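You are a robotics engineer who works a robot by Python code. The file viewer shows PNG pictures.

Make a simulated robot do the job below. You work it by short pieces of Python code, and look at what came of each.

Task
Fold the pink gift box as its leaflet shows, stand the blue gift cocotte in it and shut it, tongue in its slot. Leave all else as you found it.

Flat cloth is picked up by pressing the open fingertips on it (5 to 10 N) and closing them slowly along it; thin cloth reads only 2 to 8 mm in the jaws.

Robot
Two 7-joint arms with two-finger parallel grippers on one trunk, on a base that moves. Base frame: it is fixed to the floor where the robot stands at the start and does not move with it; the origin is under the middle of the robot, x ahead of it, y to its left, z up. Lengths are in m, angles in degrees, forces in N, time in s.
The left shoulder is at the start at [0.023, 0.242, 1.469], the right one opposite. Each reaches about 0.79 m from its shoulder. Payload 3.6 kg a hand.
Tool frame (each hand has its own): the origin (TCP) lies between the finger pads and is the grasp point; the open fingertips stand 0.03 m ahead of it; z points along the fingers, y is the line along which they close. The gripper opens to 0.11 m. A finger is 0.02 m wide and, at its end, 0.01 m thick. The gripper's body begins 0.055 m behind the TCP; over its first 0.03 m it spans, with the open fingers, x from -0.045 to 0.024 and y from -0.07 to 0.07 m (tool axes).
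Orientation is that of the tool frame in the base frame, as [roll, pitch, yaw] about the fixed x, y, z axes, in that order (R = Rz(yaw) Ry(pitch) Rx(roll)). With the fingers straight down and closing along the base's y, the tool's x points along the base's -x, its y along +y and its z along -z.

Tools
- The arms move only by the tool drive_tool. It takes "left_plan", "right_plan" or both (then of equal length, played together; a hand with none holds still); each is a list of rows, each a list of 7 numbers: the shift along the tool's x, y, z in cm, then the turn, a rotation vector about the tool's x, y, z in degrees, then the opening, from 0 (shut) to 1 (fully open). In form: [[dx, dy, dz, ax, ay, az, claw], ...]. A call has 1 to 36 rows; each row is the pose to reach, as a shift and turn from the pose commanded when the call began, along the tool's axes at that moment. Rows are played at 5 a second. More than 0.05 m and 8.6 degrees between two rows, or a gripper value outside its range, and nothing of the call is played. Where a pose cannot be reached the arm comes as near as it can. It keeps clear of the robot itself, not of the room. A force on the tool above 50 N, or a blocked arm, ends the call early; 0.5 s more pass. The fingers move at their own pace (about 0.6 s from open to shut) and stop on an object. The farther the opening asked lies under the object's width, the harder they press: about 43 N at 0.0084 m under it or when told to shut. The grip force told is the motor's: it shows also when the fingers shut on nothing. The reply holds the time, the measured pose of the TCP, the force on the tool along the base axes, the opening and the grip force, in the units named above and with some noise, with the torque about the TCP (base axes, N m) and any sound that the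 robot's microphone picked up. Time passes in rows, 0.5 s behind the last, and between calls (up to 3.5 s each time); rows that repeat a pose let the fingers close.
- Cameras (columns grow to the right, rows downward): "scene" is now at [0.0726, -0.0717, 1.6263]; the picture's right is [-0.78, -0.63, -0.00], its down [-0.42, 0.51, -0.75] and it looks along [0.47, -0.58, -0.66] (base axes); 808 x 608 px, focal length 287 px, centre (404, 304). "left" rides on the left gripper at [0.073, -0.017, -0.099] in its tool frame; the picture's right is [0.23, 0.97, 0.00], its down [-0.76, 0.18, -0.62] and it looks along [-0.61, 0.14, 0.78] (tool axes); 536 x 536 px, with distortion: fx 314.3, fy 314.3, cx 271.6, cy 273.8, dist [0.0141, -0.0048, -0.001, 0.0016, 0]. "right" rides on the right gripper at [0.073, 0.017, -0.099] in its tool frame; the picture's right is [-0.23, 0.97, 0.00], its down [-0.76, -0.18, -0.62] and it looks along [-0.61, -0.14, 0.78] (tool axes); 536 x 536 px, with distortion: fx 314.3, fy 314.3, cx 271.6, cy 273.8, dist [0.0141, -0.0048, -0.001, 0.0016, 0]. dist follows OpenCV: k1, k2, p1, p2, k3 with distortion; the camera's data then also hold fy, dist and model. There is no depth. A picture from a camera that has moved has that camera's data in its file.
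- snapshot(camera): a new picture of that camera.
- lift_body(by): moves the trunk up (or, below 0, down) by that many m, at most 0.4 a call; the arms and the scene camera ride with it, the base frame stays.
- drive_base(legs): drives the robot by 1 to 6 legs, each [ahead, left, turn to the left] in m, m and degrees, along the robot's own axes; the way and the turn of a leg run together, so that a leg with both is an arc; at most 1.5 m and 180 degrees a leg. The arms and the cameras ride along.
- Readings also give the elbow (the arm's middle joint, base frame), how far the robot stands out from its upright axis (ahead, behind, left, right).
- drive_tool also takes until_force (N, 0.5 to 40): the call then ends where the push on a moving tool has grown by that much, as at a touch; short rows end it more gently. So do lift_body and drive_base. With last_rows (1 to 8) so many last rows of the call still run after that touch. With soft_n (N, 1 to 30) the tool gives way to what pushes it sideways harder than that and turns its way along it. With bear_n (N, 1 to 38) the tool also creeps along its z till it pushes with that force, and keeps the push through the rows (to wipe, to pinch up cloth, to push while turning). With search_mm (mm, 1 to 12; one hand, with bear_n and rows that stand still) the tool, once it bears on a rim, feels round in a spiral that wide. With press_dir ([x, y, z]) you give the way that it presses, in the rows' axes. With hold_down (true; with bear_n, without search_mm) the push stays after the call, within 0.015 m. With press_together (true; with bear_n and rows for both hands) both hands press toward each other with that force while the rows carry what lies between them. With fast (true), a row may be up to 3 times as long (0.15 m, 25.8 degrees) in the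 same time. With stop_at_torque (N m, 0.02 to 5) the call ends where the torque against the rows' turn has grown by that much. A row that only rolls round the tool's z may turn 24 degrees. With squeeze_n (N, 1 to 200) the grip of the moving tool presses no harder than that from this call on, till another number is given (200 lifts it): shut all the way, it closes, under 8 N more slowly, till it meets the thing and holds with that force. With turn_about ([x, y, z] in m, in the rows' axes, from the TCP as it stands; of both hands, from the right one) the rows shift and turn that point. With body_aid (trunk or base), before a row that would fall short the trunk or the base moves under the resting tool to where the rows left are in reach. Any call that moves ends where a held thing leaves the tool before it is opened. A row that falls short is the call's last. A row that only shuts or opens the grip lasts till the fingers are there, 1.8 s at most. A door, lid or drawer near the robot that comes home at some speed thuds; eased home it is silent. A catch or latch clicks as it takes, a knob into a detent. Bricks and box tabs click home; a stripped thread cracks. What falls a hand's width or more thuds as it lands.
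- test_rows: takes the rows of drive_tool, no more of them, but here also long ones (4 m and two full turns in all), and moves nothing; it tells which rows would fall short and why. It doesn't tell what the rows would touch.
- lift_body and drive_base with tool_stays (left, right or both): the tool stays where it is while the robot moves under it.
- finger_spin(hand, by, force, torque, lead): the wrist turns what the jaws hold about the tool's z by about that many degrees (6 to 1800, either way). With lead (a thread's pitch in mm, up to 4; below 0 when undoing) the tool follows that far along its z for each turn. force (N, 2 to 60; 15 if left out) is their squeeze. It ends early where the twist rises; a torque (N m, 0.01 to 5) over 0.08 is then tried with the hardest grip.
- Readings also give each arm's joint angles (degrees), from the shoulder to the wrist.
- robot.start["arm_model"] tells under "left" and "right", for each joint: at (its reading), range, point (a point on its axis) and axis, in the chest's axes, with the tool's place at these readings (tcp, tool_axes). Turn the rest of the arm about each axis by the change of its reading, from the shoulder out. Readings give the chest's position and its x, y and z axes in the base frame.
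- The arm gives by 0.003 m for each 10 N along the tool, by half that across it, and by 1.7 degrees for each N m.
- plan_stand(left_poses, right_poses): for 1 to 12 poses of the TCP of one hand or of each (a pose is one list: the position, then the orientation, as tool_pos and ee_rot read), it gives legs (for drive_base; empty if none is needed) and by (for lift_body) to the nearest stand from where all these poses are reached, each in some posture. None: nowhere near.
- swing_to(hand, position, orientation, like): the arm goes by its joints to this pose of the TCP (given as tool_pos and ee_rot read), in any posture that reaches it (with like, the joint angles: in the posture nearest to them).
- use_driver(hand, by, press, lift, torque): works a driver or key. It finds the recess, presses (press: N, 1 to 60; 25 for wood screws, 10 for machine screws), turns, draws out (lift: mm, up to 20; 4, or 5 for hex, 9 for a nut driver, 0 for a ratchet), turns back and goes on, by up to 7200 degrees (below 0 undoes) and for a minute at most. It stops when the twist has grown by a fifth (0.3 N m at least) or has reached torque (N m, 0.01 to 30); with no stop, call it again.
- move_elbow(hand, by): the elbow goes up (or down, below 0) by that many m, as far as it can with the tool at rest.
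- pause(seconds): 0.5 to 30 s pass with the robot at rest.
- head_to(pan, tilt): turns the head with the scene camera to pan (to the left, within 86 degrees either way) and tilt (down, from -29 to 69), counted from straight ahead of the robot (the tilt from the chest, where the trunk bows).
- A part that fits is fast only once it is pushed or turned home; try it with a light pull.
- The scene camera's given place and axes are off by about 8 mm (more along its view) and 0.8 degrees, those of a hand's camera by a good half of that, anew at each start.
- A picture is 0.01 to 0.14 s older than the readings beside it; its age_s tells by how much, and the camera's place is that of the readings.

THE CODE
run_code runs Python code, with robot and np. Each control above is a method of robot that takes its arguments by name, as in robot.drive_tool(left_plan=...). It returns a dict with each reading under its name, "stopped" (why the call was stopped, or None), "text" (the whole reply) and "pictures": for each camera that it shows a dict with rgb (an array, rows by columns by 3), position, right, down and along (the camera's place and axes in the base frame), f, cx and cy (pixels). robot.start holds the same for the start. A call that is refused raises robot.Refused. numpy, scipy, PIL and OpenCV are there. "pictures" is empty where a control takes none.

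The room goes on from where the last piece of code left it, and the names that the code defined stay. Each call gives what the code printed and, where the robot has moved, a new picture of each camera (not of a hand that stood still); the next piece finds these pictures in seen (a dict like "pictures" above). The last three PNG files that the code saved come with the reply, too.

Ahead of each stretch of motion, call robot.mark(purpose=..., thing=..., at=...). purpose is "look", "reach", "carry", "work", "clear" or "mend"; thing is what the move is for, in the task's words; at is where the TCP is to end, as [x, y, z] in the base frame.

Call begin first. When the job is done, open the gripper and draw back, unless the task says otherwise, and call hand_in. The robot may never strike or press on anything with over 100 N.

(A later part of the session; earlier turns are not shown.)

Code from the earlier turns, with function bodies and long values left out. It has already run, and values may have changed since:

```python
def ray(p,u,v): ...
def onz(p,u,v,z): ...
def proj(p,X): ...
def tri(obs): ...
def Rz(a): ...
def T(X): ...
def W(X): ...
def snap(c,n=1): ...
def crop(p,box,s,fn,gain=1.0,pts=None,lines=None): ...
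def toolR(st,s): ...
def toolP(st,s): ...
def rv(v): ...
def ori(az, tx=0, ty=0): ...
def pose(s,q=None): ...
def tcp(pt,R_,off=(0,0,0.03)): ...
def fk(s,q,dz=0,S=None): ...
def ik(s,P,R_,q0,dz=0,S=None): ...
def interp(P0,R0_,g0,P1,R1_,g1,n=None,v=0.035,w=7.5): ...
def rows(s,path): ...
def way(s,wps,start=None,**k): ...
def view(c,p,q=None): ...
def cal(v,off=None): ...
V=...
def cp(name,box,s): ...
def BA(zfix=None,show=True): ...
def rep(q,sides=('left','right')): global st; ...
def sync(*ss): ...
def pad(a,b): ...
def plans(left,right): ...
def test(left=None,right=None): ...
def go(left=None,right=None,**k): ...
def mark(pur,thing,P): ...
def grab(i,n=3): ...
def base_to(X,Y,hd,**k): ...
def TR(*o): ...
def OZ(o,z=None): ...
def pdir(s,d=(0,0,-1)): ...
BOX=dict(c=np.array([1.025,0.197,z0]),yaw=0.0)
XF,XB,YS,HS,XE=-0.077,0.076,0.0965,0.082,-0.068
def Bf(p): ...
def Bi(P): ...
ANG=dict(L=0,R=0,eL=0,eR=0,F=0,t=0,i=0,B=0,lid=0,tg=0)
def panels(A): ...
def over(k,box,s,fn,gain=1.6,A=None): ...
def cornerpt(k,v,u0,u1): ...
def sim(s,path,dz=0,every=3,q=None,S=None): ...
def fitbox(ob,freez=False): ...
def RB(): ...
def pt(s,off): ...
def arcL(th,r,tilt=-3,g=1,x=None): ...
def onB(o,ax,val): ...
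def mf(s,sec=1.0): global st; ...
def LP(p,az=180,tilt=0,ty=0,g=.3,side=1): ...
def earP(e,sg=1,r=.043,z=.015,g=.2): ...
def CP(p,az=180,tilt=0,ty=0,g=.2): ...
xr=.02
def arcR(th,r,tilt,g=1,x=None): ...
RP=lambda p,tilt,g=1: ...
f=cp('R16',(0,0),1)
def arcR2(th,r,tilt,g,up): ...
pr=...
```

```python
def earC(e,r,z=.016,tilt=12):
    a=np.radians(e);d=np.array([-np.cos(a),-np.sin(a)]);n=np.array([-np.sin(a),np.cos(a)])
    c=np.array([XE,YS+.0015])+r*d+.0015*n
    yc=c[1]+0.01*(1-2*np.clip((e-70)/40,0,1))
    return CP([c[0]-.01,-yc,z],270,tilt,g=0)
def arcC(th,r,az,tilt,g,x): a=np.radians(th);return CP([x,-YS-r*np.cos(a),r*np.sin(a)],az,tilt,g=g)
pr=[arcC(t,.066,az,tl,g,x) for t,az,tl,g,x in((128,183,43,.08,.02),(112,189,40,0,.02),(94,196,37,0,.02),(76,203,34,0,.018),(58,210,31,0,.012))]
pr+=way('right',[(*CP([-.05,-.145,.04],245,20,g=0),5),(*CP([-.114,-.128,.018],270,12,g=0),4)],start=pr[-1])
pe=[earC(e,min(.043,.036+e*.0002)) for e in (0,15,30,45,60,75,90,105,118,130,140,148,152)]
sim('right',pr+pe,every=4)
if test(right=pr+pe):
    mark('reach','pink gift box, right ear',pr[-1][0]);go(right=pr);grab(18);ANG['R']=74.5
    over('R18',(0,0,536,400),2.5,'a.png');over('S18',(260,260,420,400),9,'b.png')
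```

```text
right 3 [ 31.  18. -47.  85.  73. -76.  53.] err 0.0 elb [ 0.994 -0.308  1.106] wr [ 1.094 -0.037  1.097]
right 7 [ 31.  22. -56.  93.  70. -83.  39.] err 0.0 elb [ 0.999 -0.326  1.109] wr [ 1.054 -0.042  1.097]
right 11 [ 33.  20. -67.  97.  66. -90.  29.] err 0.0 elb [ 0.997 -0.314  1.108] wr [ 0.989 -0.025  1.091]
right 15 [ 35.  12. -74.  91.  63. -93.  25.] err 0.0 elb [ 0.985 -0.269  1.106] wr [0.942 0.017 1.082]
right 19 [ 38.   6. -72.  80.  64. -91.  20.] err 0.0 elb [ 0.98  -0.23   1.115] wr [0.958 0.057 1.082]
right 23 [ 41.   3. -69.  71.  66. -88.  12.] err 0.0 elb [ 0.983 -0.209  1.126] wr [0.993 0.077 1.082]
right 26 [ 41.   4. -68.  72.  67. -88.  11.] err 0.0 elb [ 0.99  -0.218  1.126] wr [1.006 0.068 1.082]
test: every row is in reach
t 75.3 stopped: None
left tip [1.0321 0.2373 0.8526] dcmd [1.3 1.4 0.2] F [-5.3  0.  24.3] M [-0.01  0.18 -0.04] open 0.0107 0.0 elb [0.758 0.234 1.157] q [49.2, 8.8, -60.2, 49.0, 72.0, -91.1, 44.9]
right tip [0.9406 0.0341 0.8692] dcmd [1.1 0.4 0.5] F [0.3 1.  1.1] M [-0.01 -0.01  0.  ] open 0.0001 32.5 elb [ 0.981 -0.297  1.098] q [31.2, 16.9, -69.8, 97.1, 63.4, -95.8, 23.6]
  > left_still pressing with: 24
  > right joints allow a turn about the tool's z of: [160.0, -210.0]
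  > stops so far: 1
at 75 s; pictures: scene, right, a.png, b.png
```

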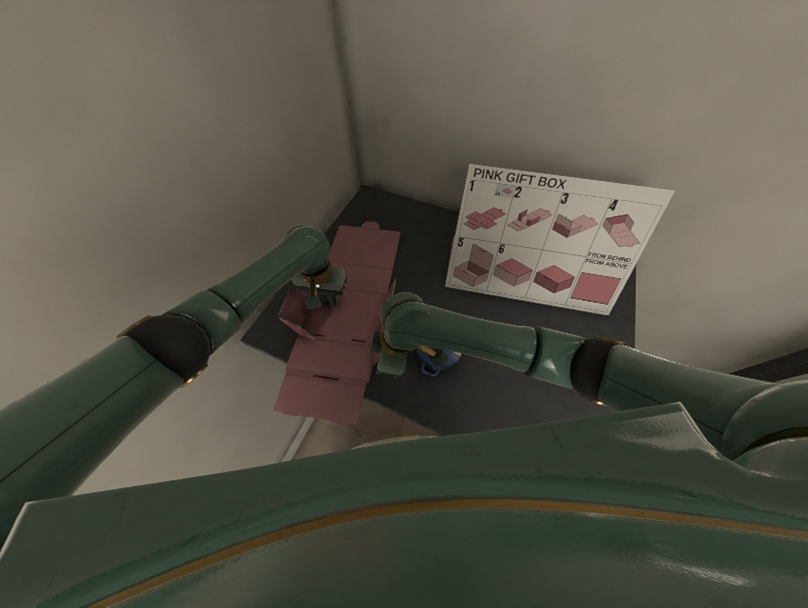

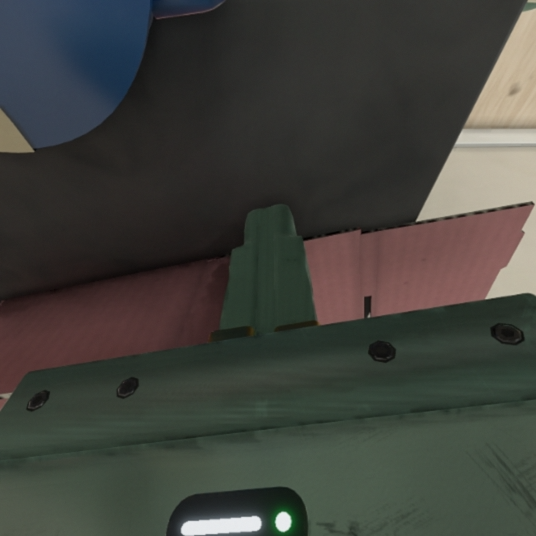

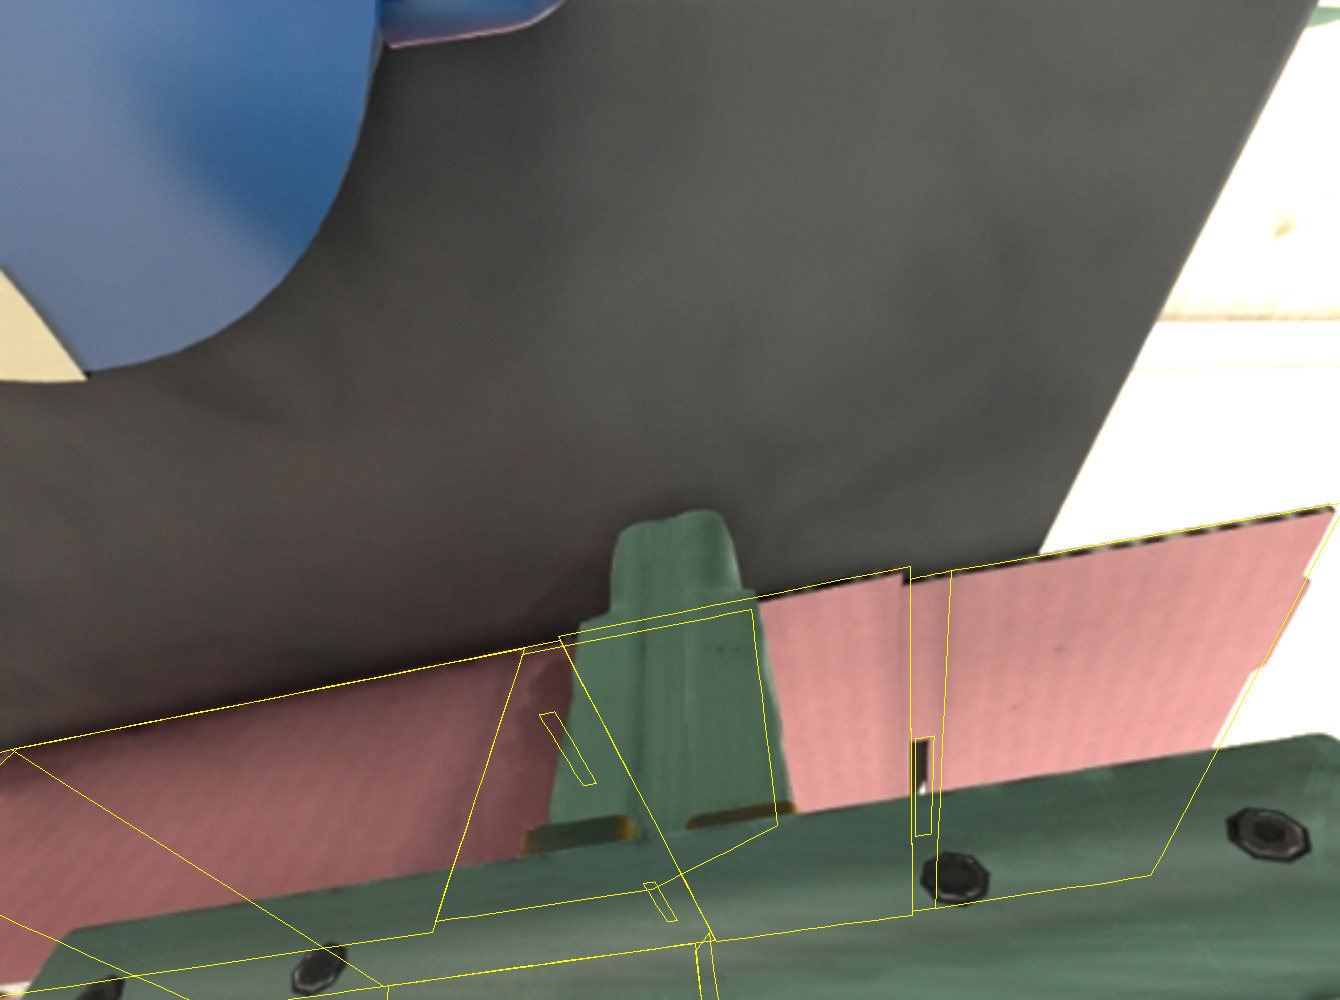

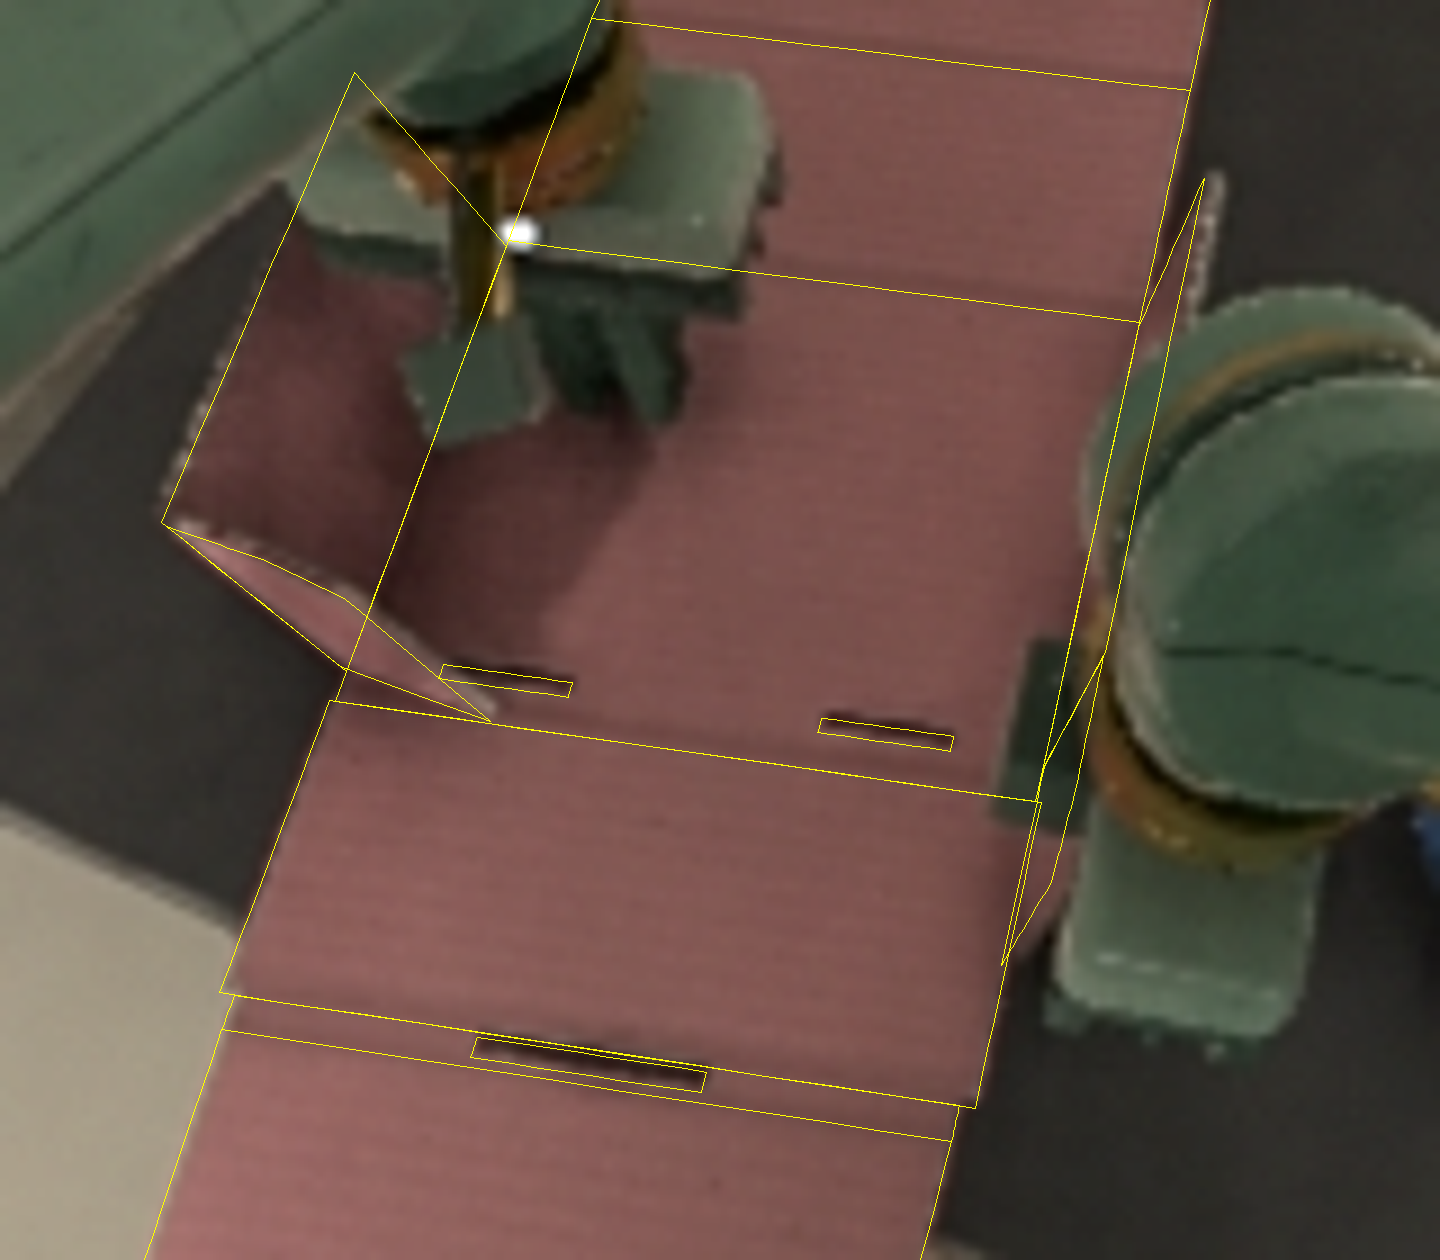

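```python
mark('work','pink gift box, right ear',pe[-1][0]);q=go(right=pe)
pr=way('right',[(*CP([-.025,-.056,.03],270,12,g=0),1),(*CP([.008,-.064,.055],268,12,g=0),2),(*CP([.025,-.082,.10],255,10,g=0),3),(*CP([.05,-.108,.105],210,4,g=.3),6),(*CP([.06,-.112,.092],186,1,g=.4),3),(*CP([.06,-.108,.060],180,0,g=.4),3)])
sim('right',pr,every=4)
if not q['stopped'] and test(right=pr):
    mark('reach','pink gift box, right side wall',pr[-1][0]);go(right=pr);grab(19);ANG['eR']=76
    over('R19',(0,0,536,400),2.8,'a.png');over('S19',(260,260,420,400),9,'b.png')
```

```text
t 78.3 stopped: None
left tip [1.0342 0.2373 0.8528] dcmd [3.3 1.4 0.4] F [-1.9  1.3 23.8] M [-0.01  0.12  0.06] open 0.0107 0.0 elb [0.755 0.23  1.158] q [49.2, 8.8, -60.3, 49.1, 71.9, -91.0, 45.0]
right tip [0.9958 0.1144 0.8668] dcmd [1.2 2.6 0.1] F [-0.4  0.8  1.2] M [ 0.   -0.04  0.02] open 0.0001 33.4 elb [ 0.988 -0.218  1.122] q [40.1, 4.2, -66.4, 72.1, 66.1, -89.5, 10.6]
  > left_still pressing with: 24
  > right joints allow a turn about the tool's z of: [160.0, -190.0]
  > stops so far: 1
right 3 [ 47.   5. -62.  70.  74. -97.  15.] err 0.0 elb [ 1.012 -0.205  1.15 ] wr [1.059 0.08  1.136]
right 7 [  50.    6.  -60.   73.   79. -107.   43.] err 0.1 elb [ 1.027 -0.208  1.163] wr [1.079 0.077 1.17 ]
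right 11 [  51.    6.  -58.   69.   81. -112.   72.] err 0.1 elb [ 1.03  -0.202  1.17 ] wr [1.097 0.08  1.175]
right 15 [  49.    0.  -52.   60.   73. -112.   92.] err 0.1 elb [ 1.01  -0.181  1.163] wr [1.104 0.092 1.152]
right 17 [  48.   -2.  -51.   54.   68. -108.   92.] err 0.1 elb [ 1.    -0.172  1.161] wr [1.103 0.097 1.131]
test: every row is in reach
t 82.4 stopped: None
left tip [1.0342 0.2373 0.8528] dcmd [3.1 1.2 0.4] F [ 0.   4.8 25.3] M [0.06 0.11 0.04] open 0.0107 0.0 elb [0.758 0.233 1.159] q [49.3, 8.5, -60.3, 48.1, 71.5, -90.3, 44.3]
right tip [1.1072 0.0919 0.9222] dcmd [ 4.2 -4.3 11.5] F [  1.5 -17.1  27.6] M [-1.15 -0.08 -0.01] open 0.0458 8.2 elb [ 1.01  -0.17   1.174] q [51.8, -1.4, -56.3, 53.4, 72.9, -109.1, 94.7]
  > left_still pressing with: 24
  > right joints allow a turn about the tool's z of: [80.0, -260.0]
  > stops so far: 1
at 82 s; pictures: scene, right, a.png, b.png
```

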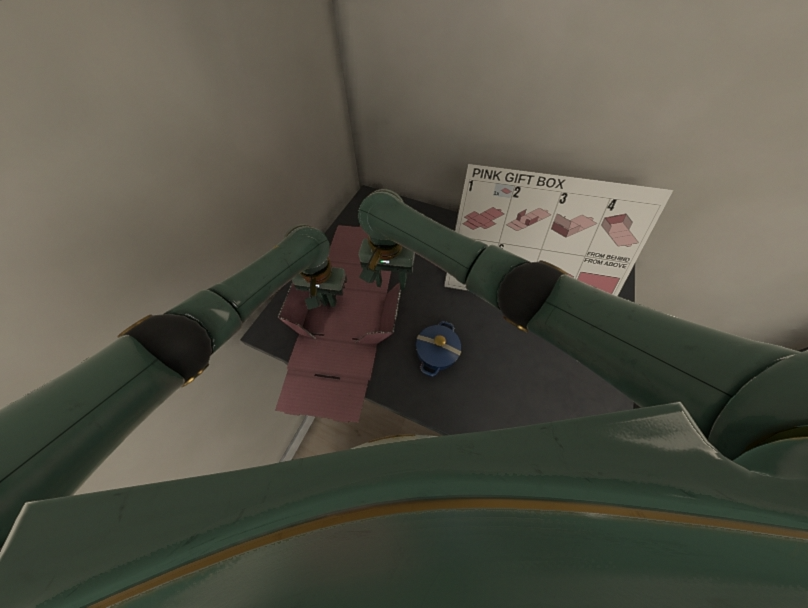

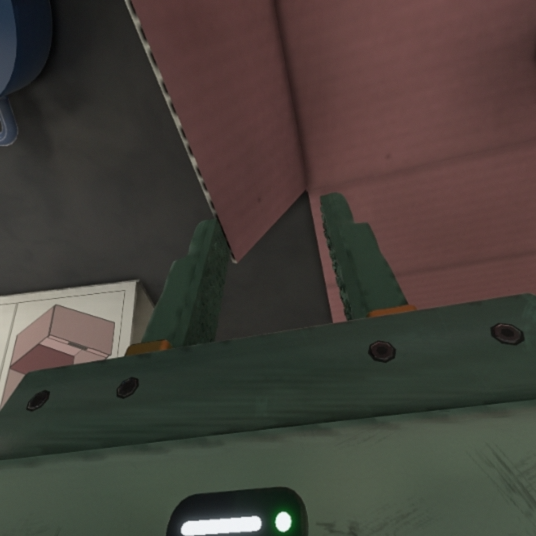

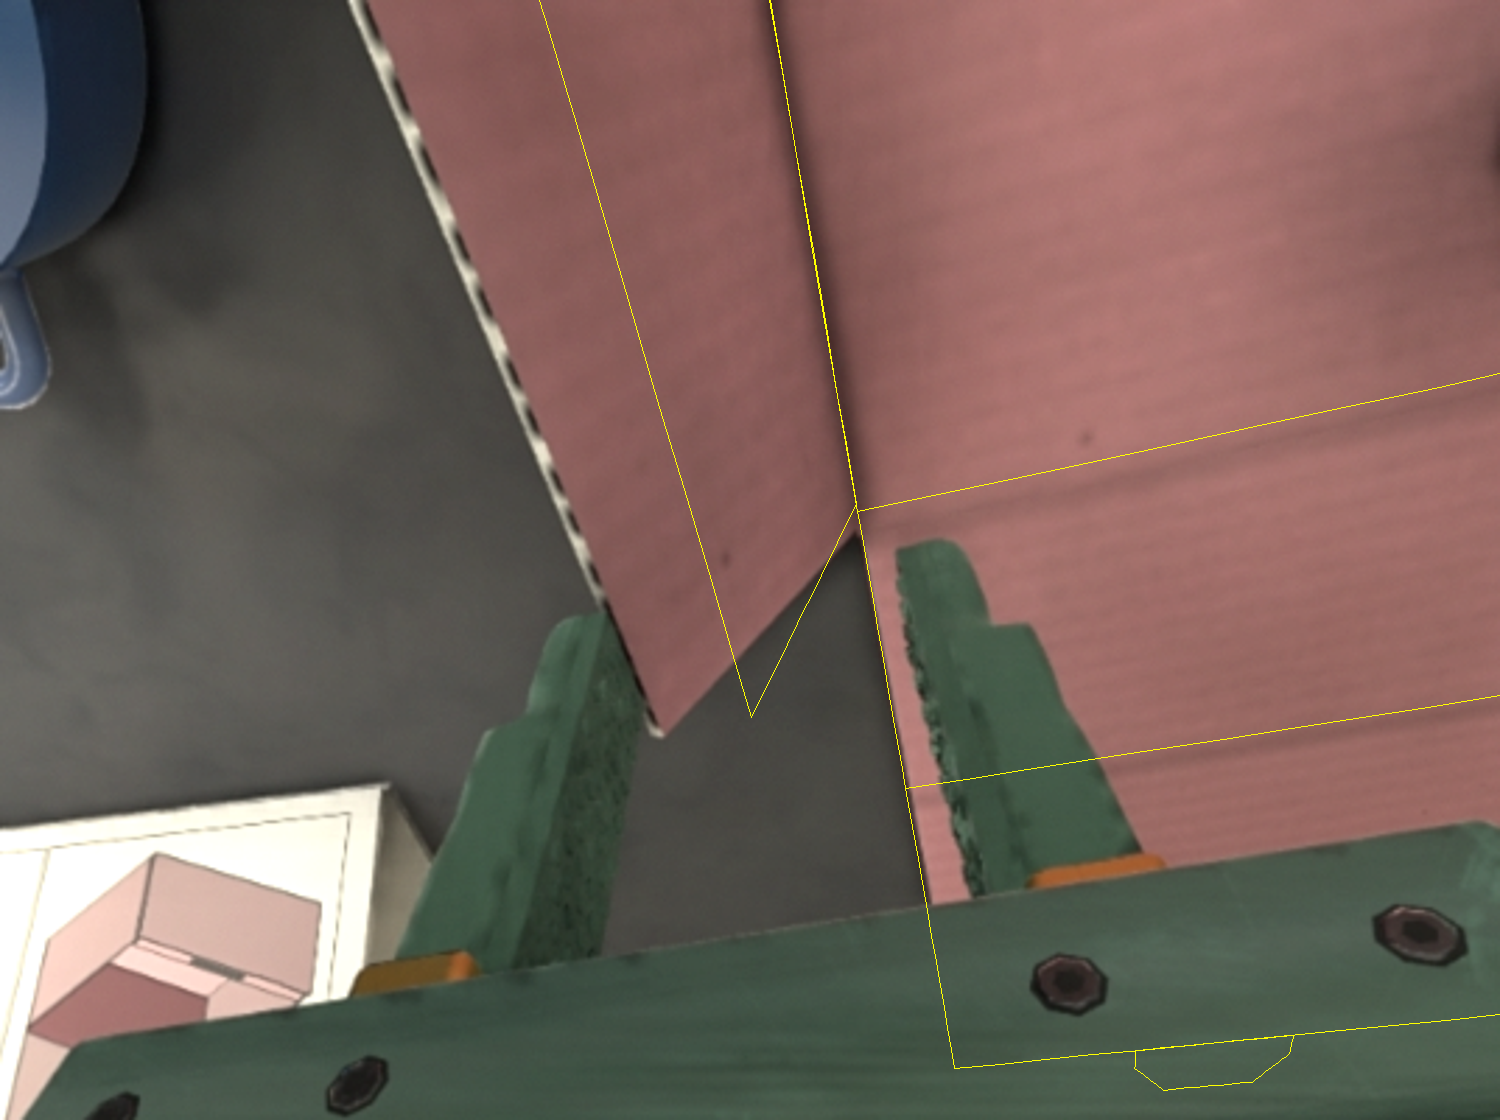

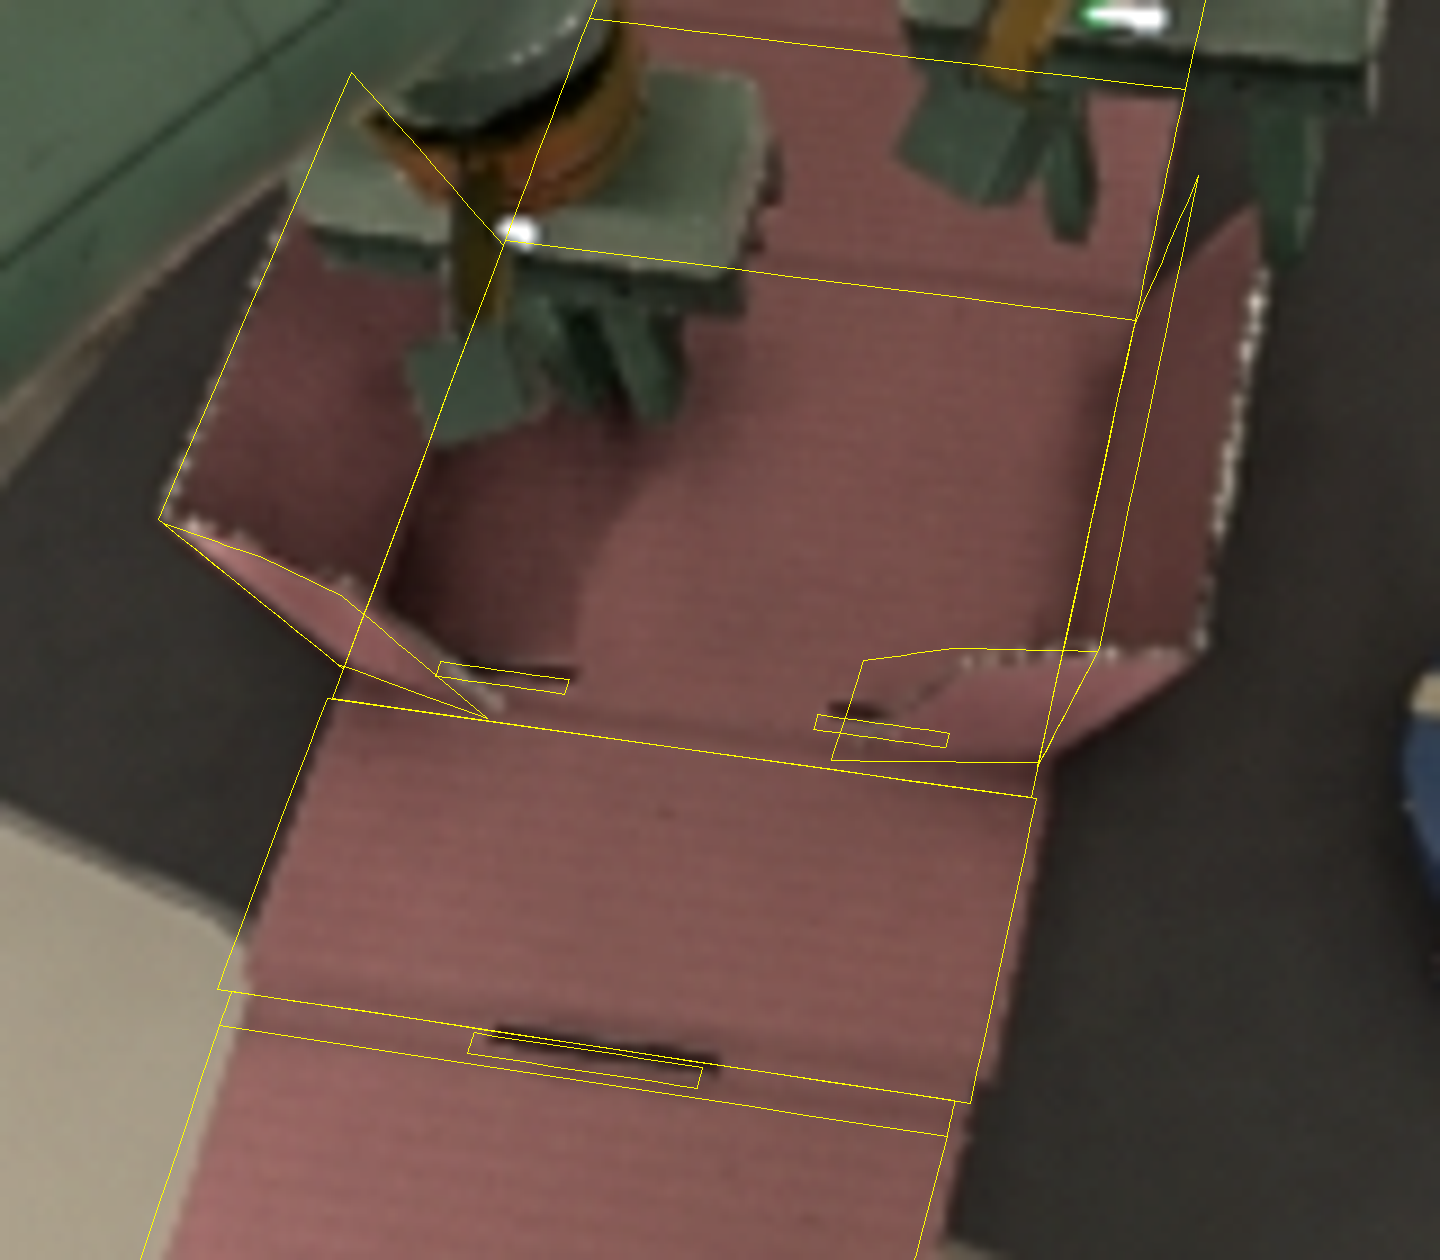

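```python
pr=way('right',[(*CP([.061,-.114,.076],180,0,g=.4),2),(*CP([.063,-.114,.088],180,0,g=.55),1),(*CP([.063,-.113,.088],180,0,g=.65),1)])
mark('mend','pink gift box, right side wall',pr[-1][0]);go(right=pr);grab(20)
over('R20',(0,0,536,400),2.8,'a.png');over('S20',(260,260,420,400),9,'b.png');over('L20',(0,0,536,400),2.8,'c.png')
```

```text
t 83.3 stopped: None
left tip [1.0341 0.2374 0.8528] dcmd [3.2 1.4 0.4] F [-1.1  0.7 23. ] M [0.01 0.11 0.04] open 0.0107 0.1 elb [0.757 0.233 1.165] q [49.2, 8.8, -60.2, 49.2, 71.9, -91.1, 45.0]
right tip [1.1085 0.0949 0.9376] dcmd [ 1.6  1.9 -1.1] F [ 0.6 -0.6 -0.7] M [ 0.03 -0.04  0.01] open 0.072 0.1 elb [ 1.016 -0.18   1.172] q [51.6, 0.6, -54.8, 58.7, 75.7, -112.5, 97.4]
  > left_still pressing with: 24
  > right joints allow a turn about the tool's z of: [90.0, -270.0]
  > stops so far: 1
at 83 s; pictures: scene, right, a.png, b.png, c.png
```

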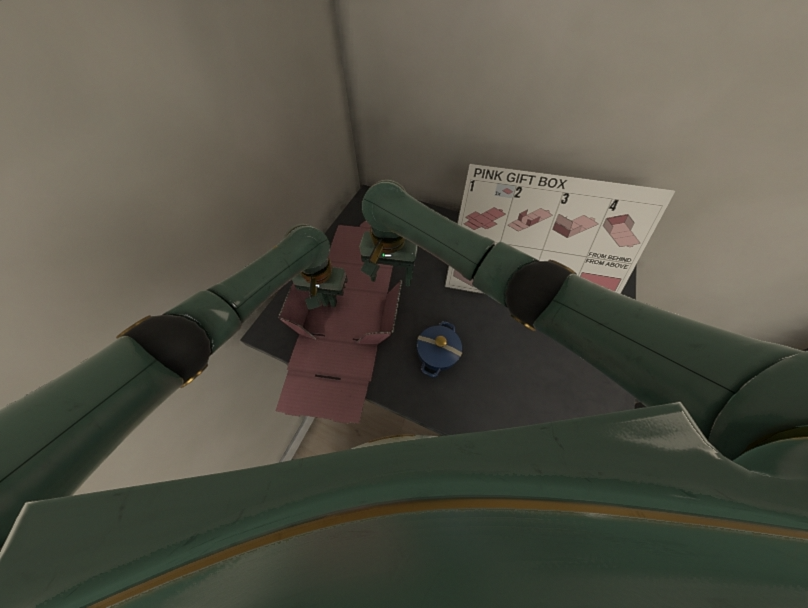

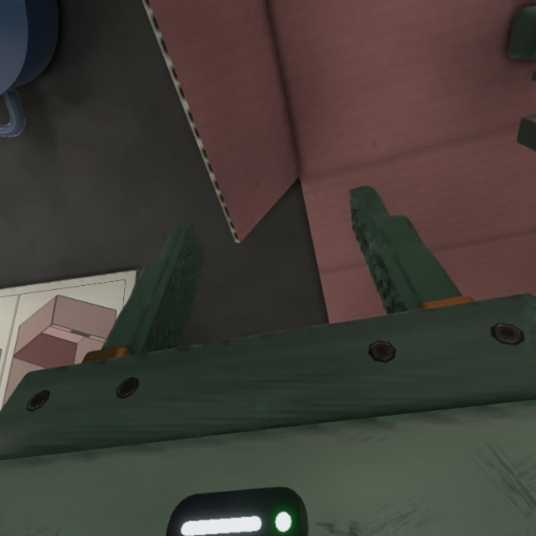

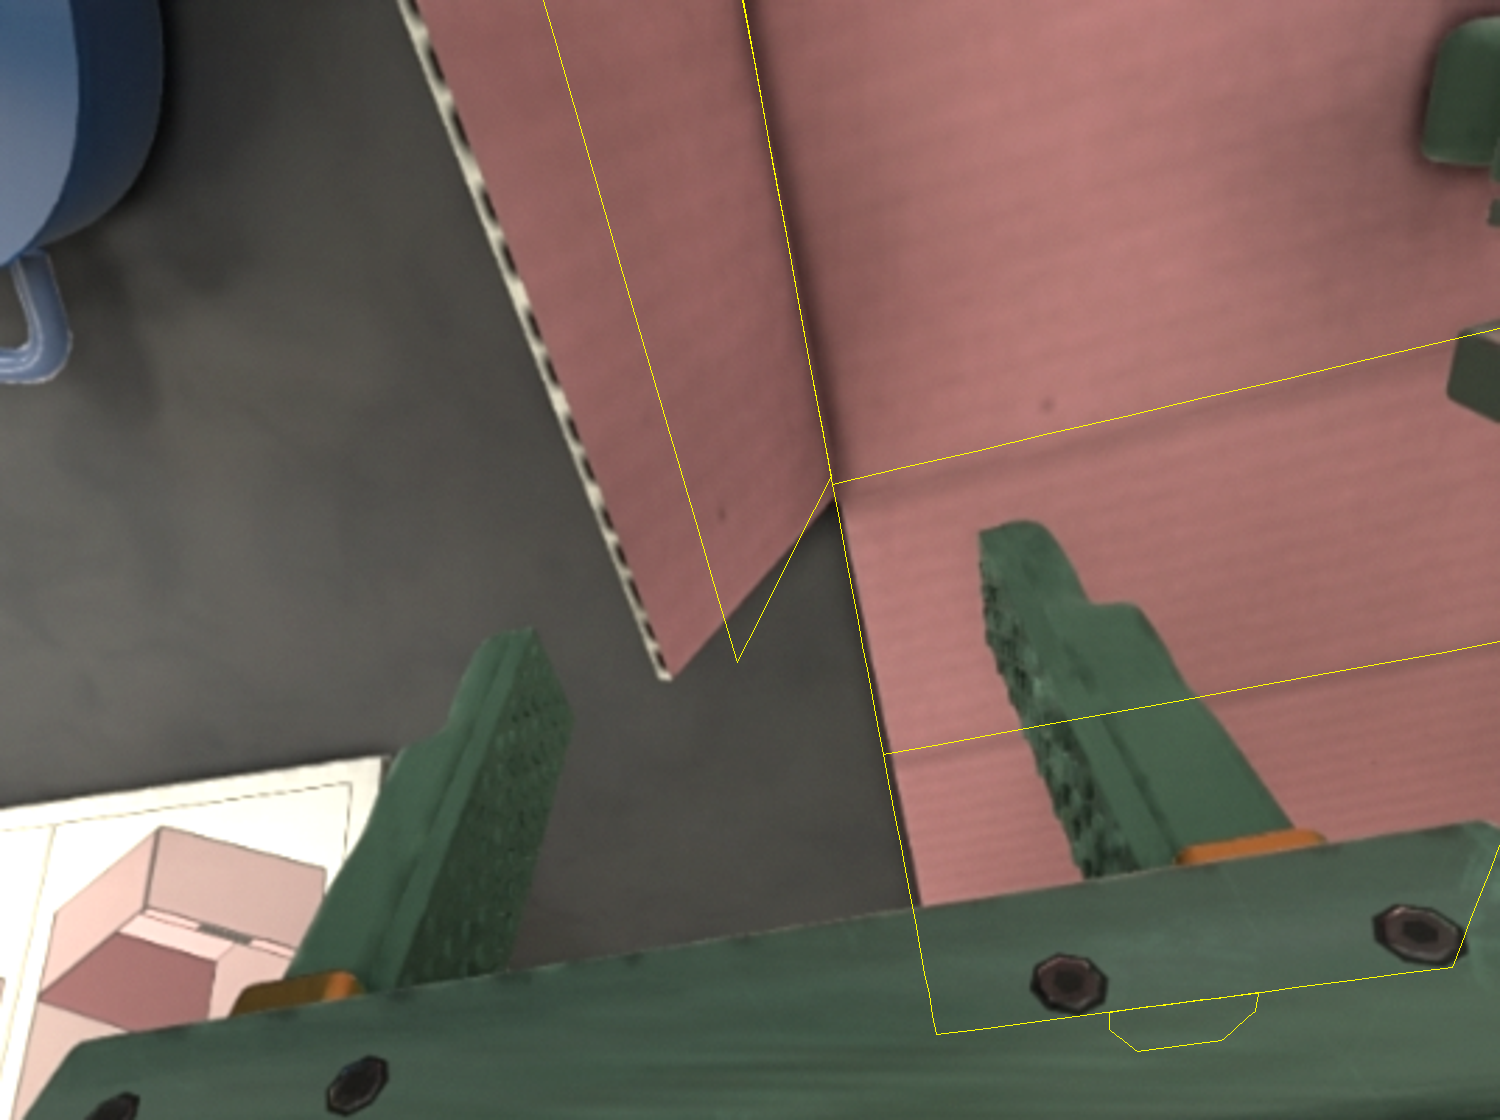

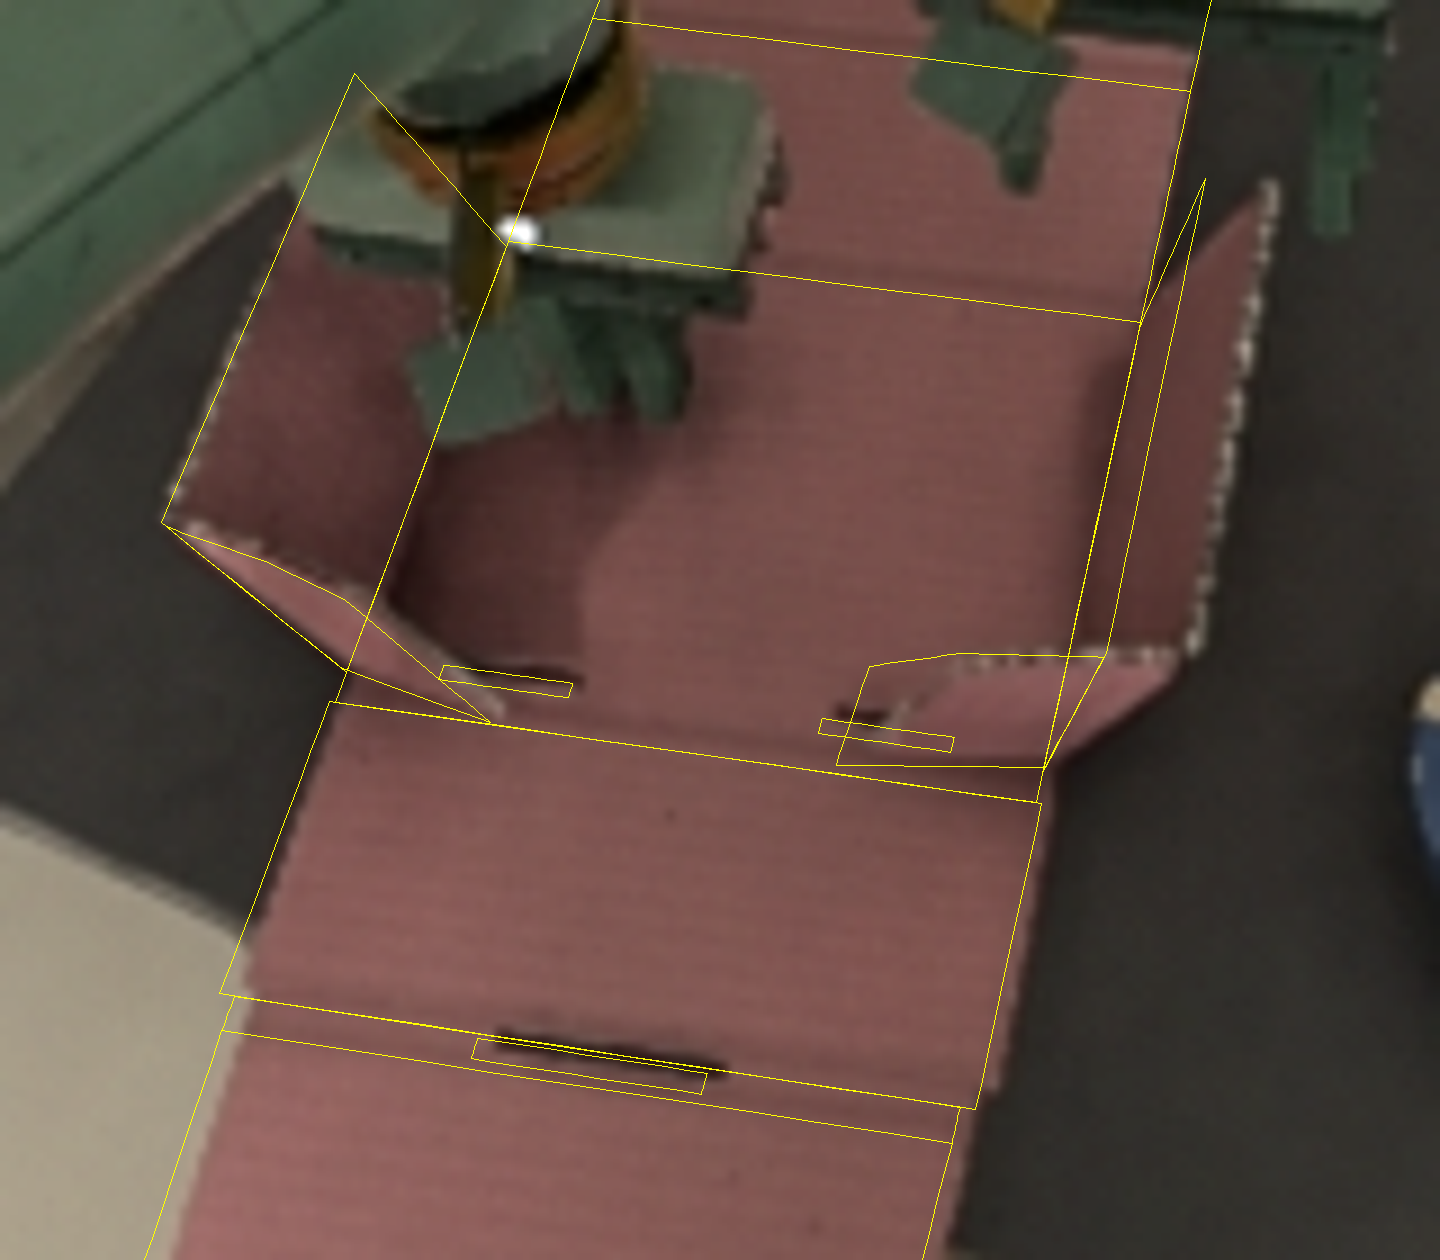

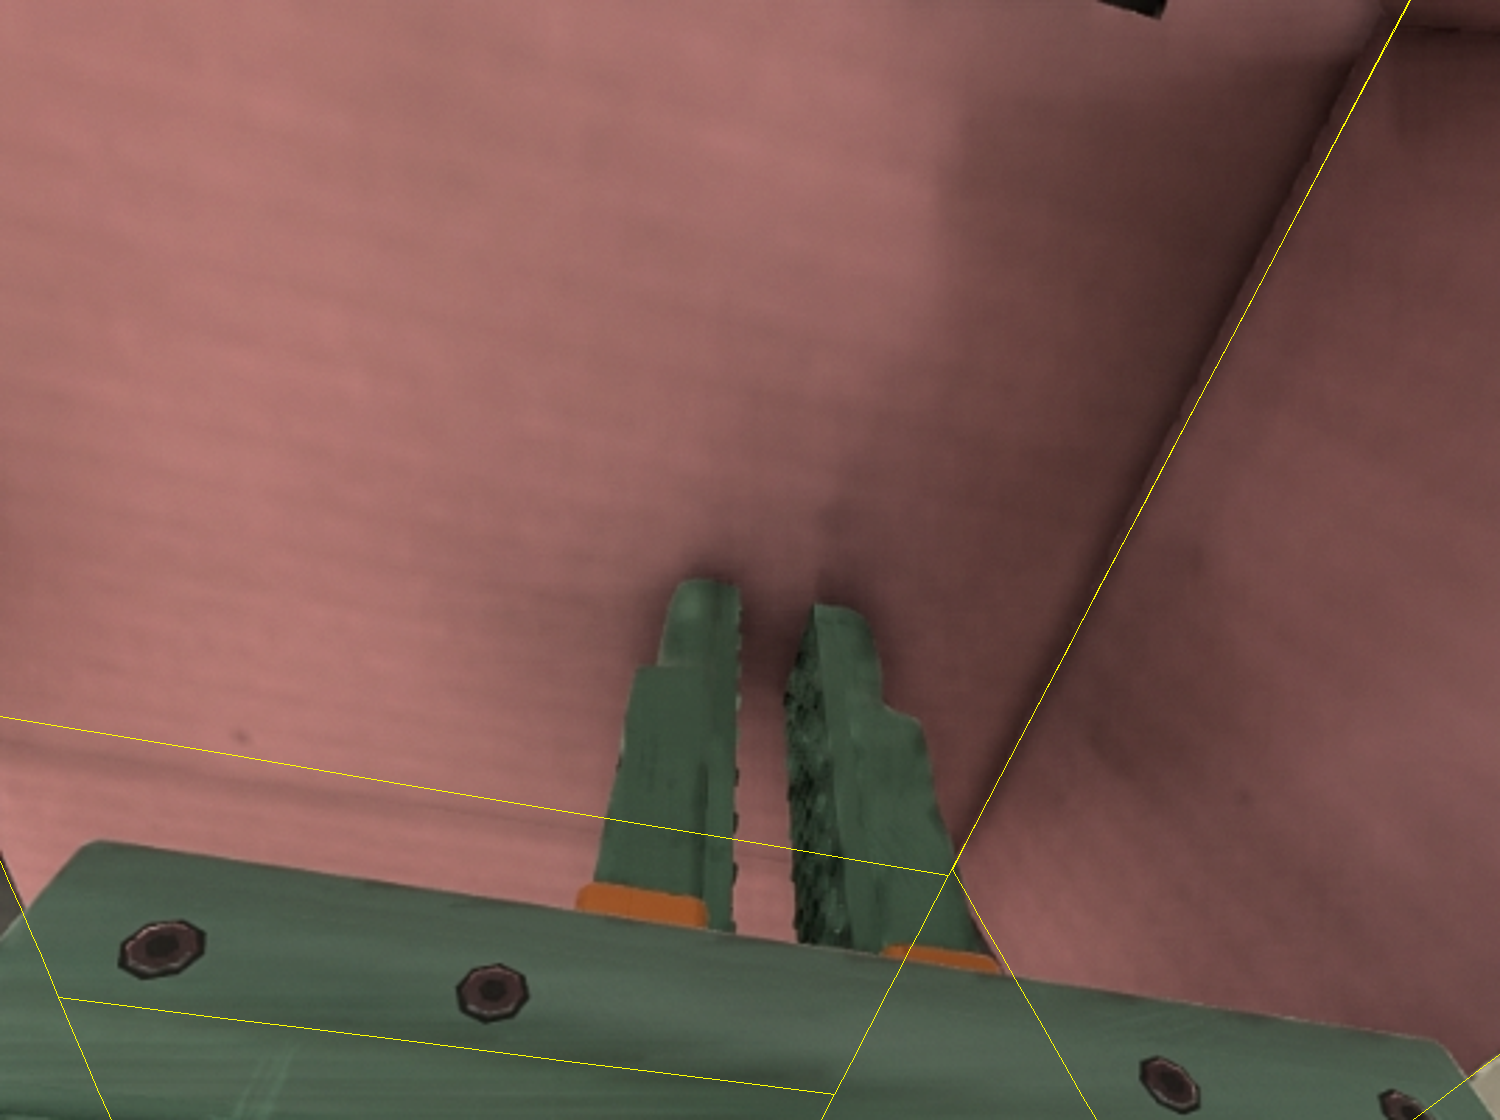

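```python
r20=cp('R20',(0,0),2.8);l20=cp('L20',(0,0),2.8);s20=cp('S20',(260,260),9)
fitbox([('sp2',r20(1048,405)),('sp2',l20(240,736)),([-.062,.071,0],l20(1161,20)),('slotL',s20(492,1035)),('slotR',s20(726,1073)),('sp1',s20(670,813)),([.163,-.0965,0],r20(893,767))])
p=onB(r20(672,678),0,.074);print(p,np.degrees(np.arctan2(p[2],-p[1]-YS)))
pr=way('right',[(*CP([.06,-.110,.060],180,0,g=.65),2),(*CP([.06,-.0985,.060],180,0,g=.3),2),(*CP([.06,-.0985,.060],180,0,g=.1),1),(*CP([.06,-.0985,.060],180,0,g=0),1),(*CP([.06,-.0985,.056],180,0,g=0),1)])
mark('work','pink gift box, right side wall',pr[-1][0]);go(right=pr);ANG['R']=90;ANG['eR']=83
print(pt('right',(0,0,.03)))
# plan of the left hand for the front wall
def FP(p,tilt,w,which,tx=0):
    R_=RB()@ori(90,tx,-tilt);sg=np.sign((RB().T@ori(90+BOX['yaw']))[0,1])
    return (tcp(Bf(p),R_,(0,sg*which*w/2,.03)),R_,w/.11)   # which: +1 far pad, -1 near pad
print(ori(90,0,-50))
P,R_=pose('left');cmdL=(P-[0,0,.0095],RB()@ori(180),.1)
yl=.02
pl=way('left',[(*CP([.015,.04,.06],g=.1),3),(*CP([-.03,.03,.115],170,g=.1),3),(*CP([-.20,.025,.09],115,0,-25,g=.1),9),(*FP([-.275,yl,.02],42,.011,1),5),(*FP([-.272,yl,-.03],45,.011,1),2),(*FP([-.24,yl,-.03],45,.011,1),2)],start=cmdL)
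q1=sim('left',pl,every=2)
```

```text
[ 1.0211  0.1875 15.4399  0.8507] [-0.   1.8  0.5 -0.7 -0.4 -0.4 -1.   0.2 -1.5 -0.5 -1.   0.2 -0.2 -0.5  0. ]
[ 0.074  -0.1342  0.0704] 61.85296077168392
t 85.6 stopped: None
left tip [1.0341 0.2373 0.8528] dcmd [3.1 1.4 0.4] F [-0.3  3.6 22.8] M [0.04 0.06 0.04] open 0.0107 0.1 elb [0.759 0.23  1.159] q [49.2, 8.8, -60.2, 48.9, 71.7, -90.8, 44.8]
right tip [1.1067 0.1108 0.9113] dcmd [1.6 2.3 4.6] F [0.1 0.3 8.1] M [-0.02  0.04  0.03] open 0.0015 42.4 elb [ 1.002 -0.155  1.174] q [52.7, -4.3, -56.0, 47.0, 70.4, -102.7, 88.8]
  > left_still pressing with: 24
  > right joints allow a turn about the tool's z of: [90.0, -260.0]
  > stops so far: 1
[ 0.0621 -0.0967  0.0606]
[[ 0.      0.6428  0.766 ]
 [ 1.     -0.      0.    ]
 [ 0.      0.766  -0.6428]]
left 1 [  49.   13.  -60.   60.   76. -100.   54.] err 0.0 elb [0.744 0.249 1.163] wr [1.028 0.232 1.108]
left 3 [  50.   19.  -62.   74.   84. -109.   62.] err 0.1 elb [0.727 0.274 1.171] wr [1.011 0.223 1.149]
left 5 [  54.   25.  -67.   88.   93. -113.   67.] err 0.1 elb [0.711 0.304 1.19 ] wr [0.984 0.208 1.186]
left 7 [  48.   31.  -68.  102.   85. -112.   61.] err 0.1 elb [0.672 0.316 1.177] wr [0.93  0.185 1.179]
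left 9 [  42.   37.  -69.  115.   75. -109.   54.] err 0.1 elb [0.631 0.323 1.167] wr [0.874 0.165 1.17 ]
left 11 [  36.   43.  -71.  125.   63. -104.   44.] err 0.1 elb [0.59  0.329 1.164] wr [0.817 0.149 1.159]
left 13 [ 32.  50. -77. 132.  48. -97.  35.] err 0.1 elb [0.551 0.336 1.172] wr [0.76  0.138 1.147]
left 15 [ 29.  54. -86. 135.  28. -88.  29.] err 0.1 elb [0.523 0.339 1.179] wr [0.707 0.123 1.119]
left 17 [  28.   55. -100.  131.    6.  -83.   31.] err 0.1 elb [0.512 0.336 1.178] wr [0.656 0.106 1.076]
left 19 [  31.   52. -117.  124.  -13.  -85.   39.] err 0.1 elb [0.524 0.333 1.171] wr [0.605 0.093 1.031]
left 21 [  34.   44. -125.  110.  -17.  -85.   52.] err 0.1 elb [0.557 0.317 1.149] wr [0.6   0.092 0.972]
left 23 [  35.   44. -120.  109.  -15.  -80.   47.] err 0.1 elb [0.564 0.318 1.15 ] wr [0.631 0.1   0.972]
at 86 s; pictures: scene, right
```

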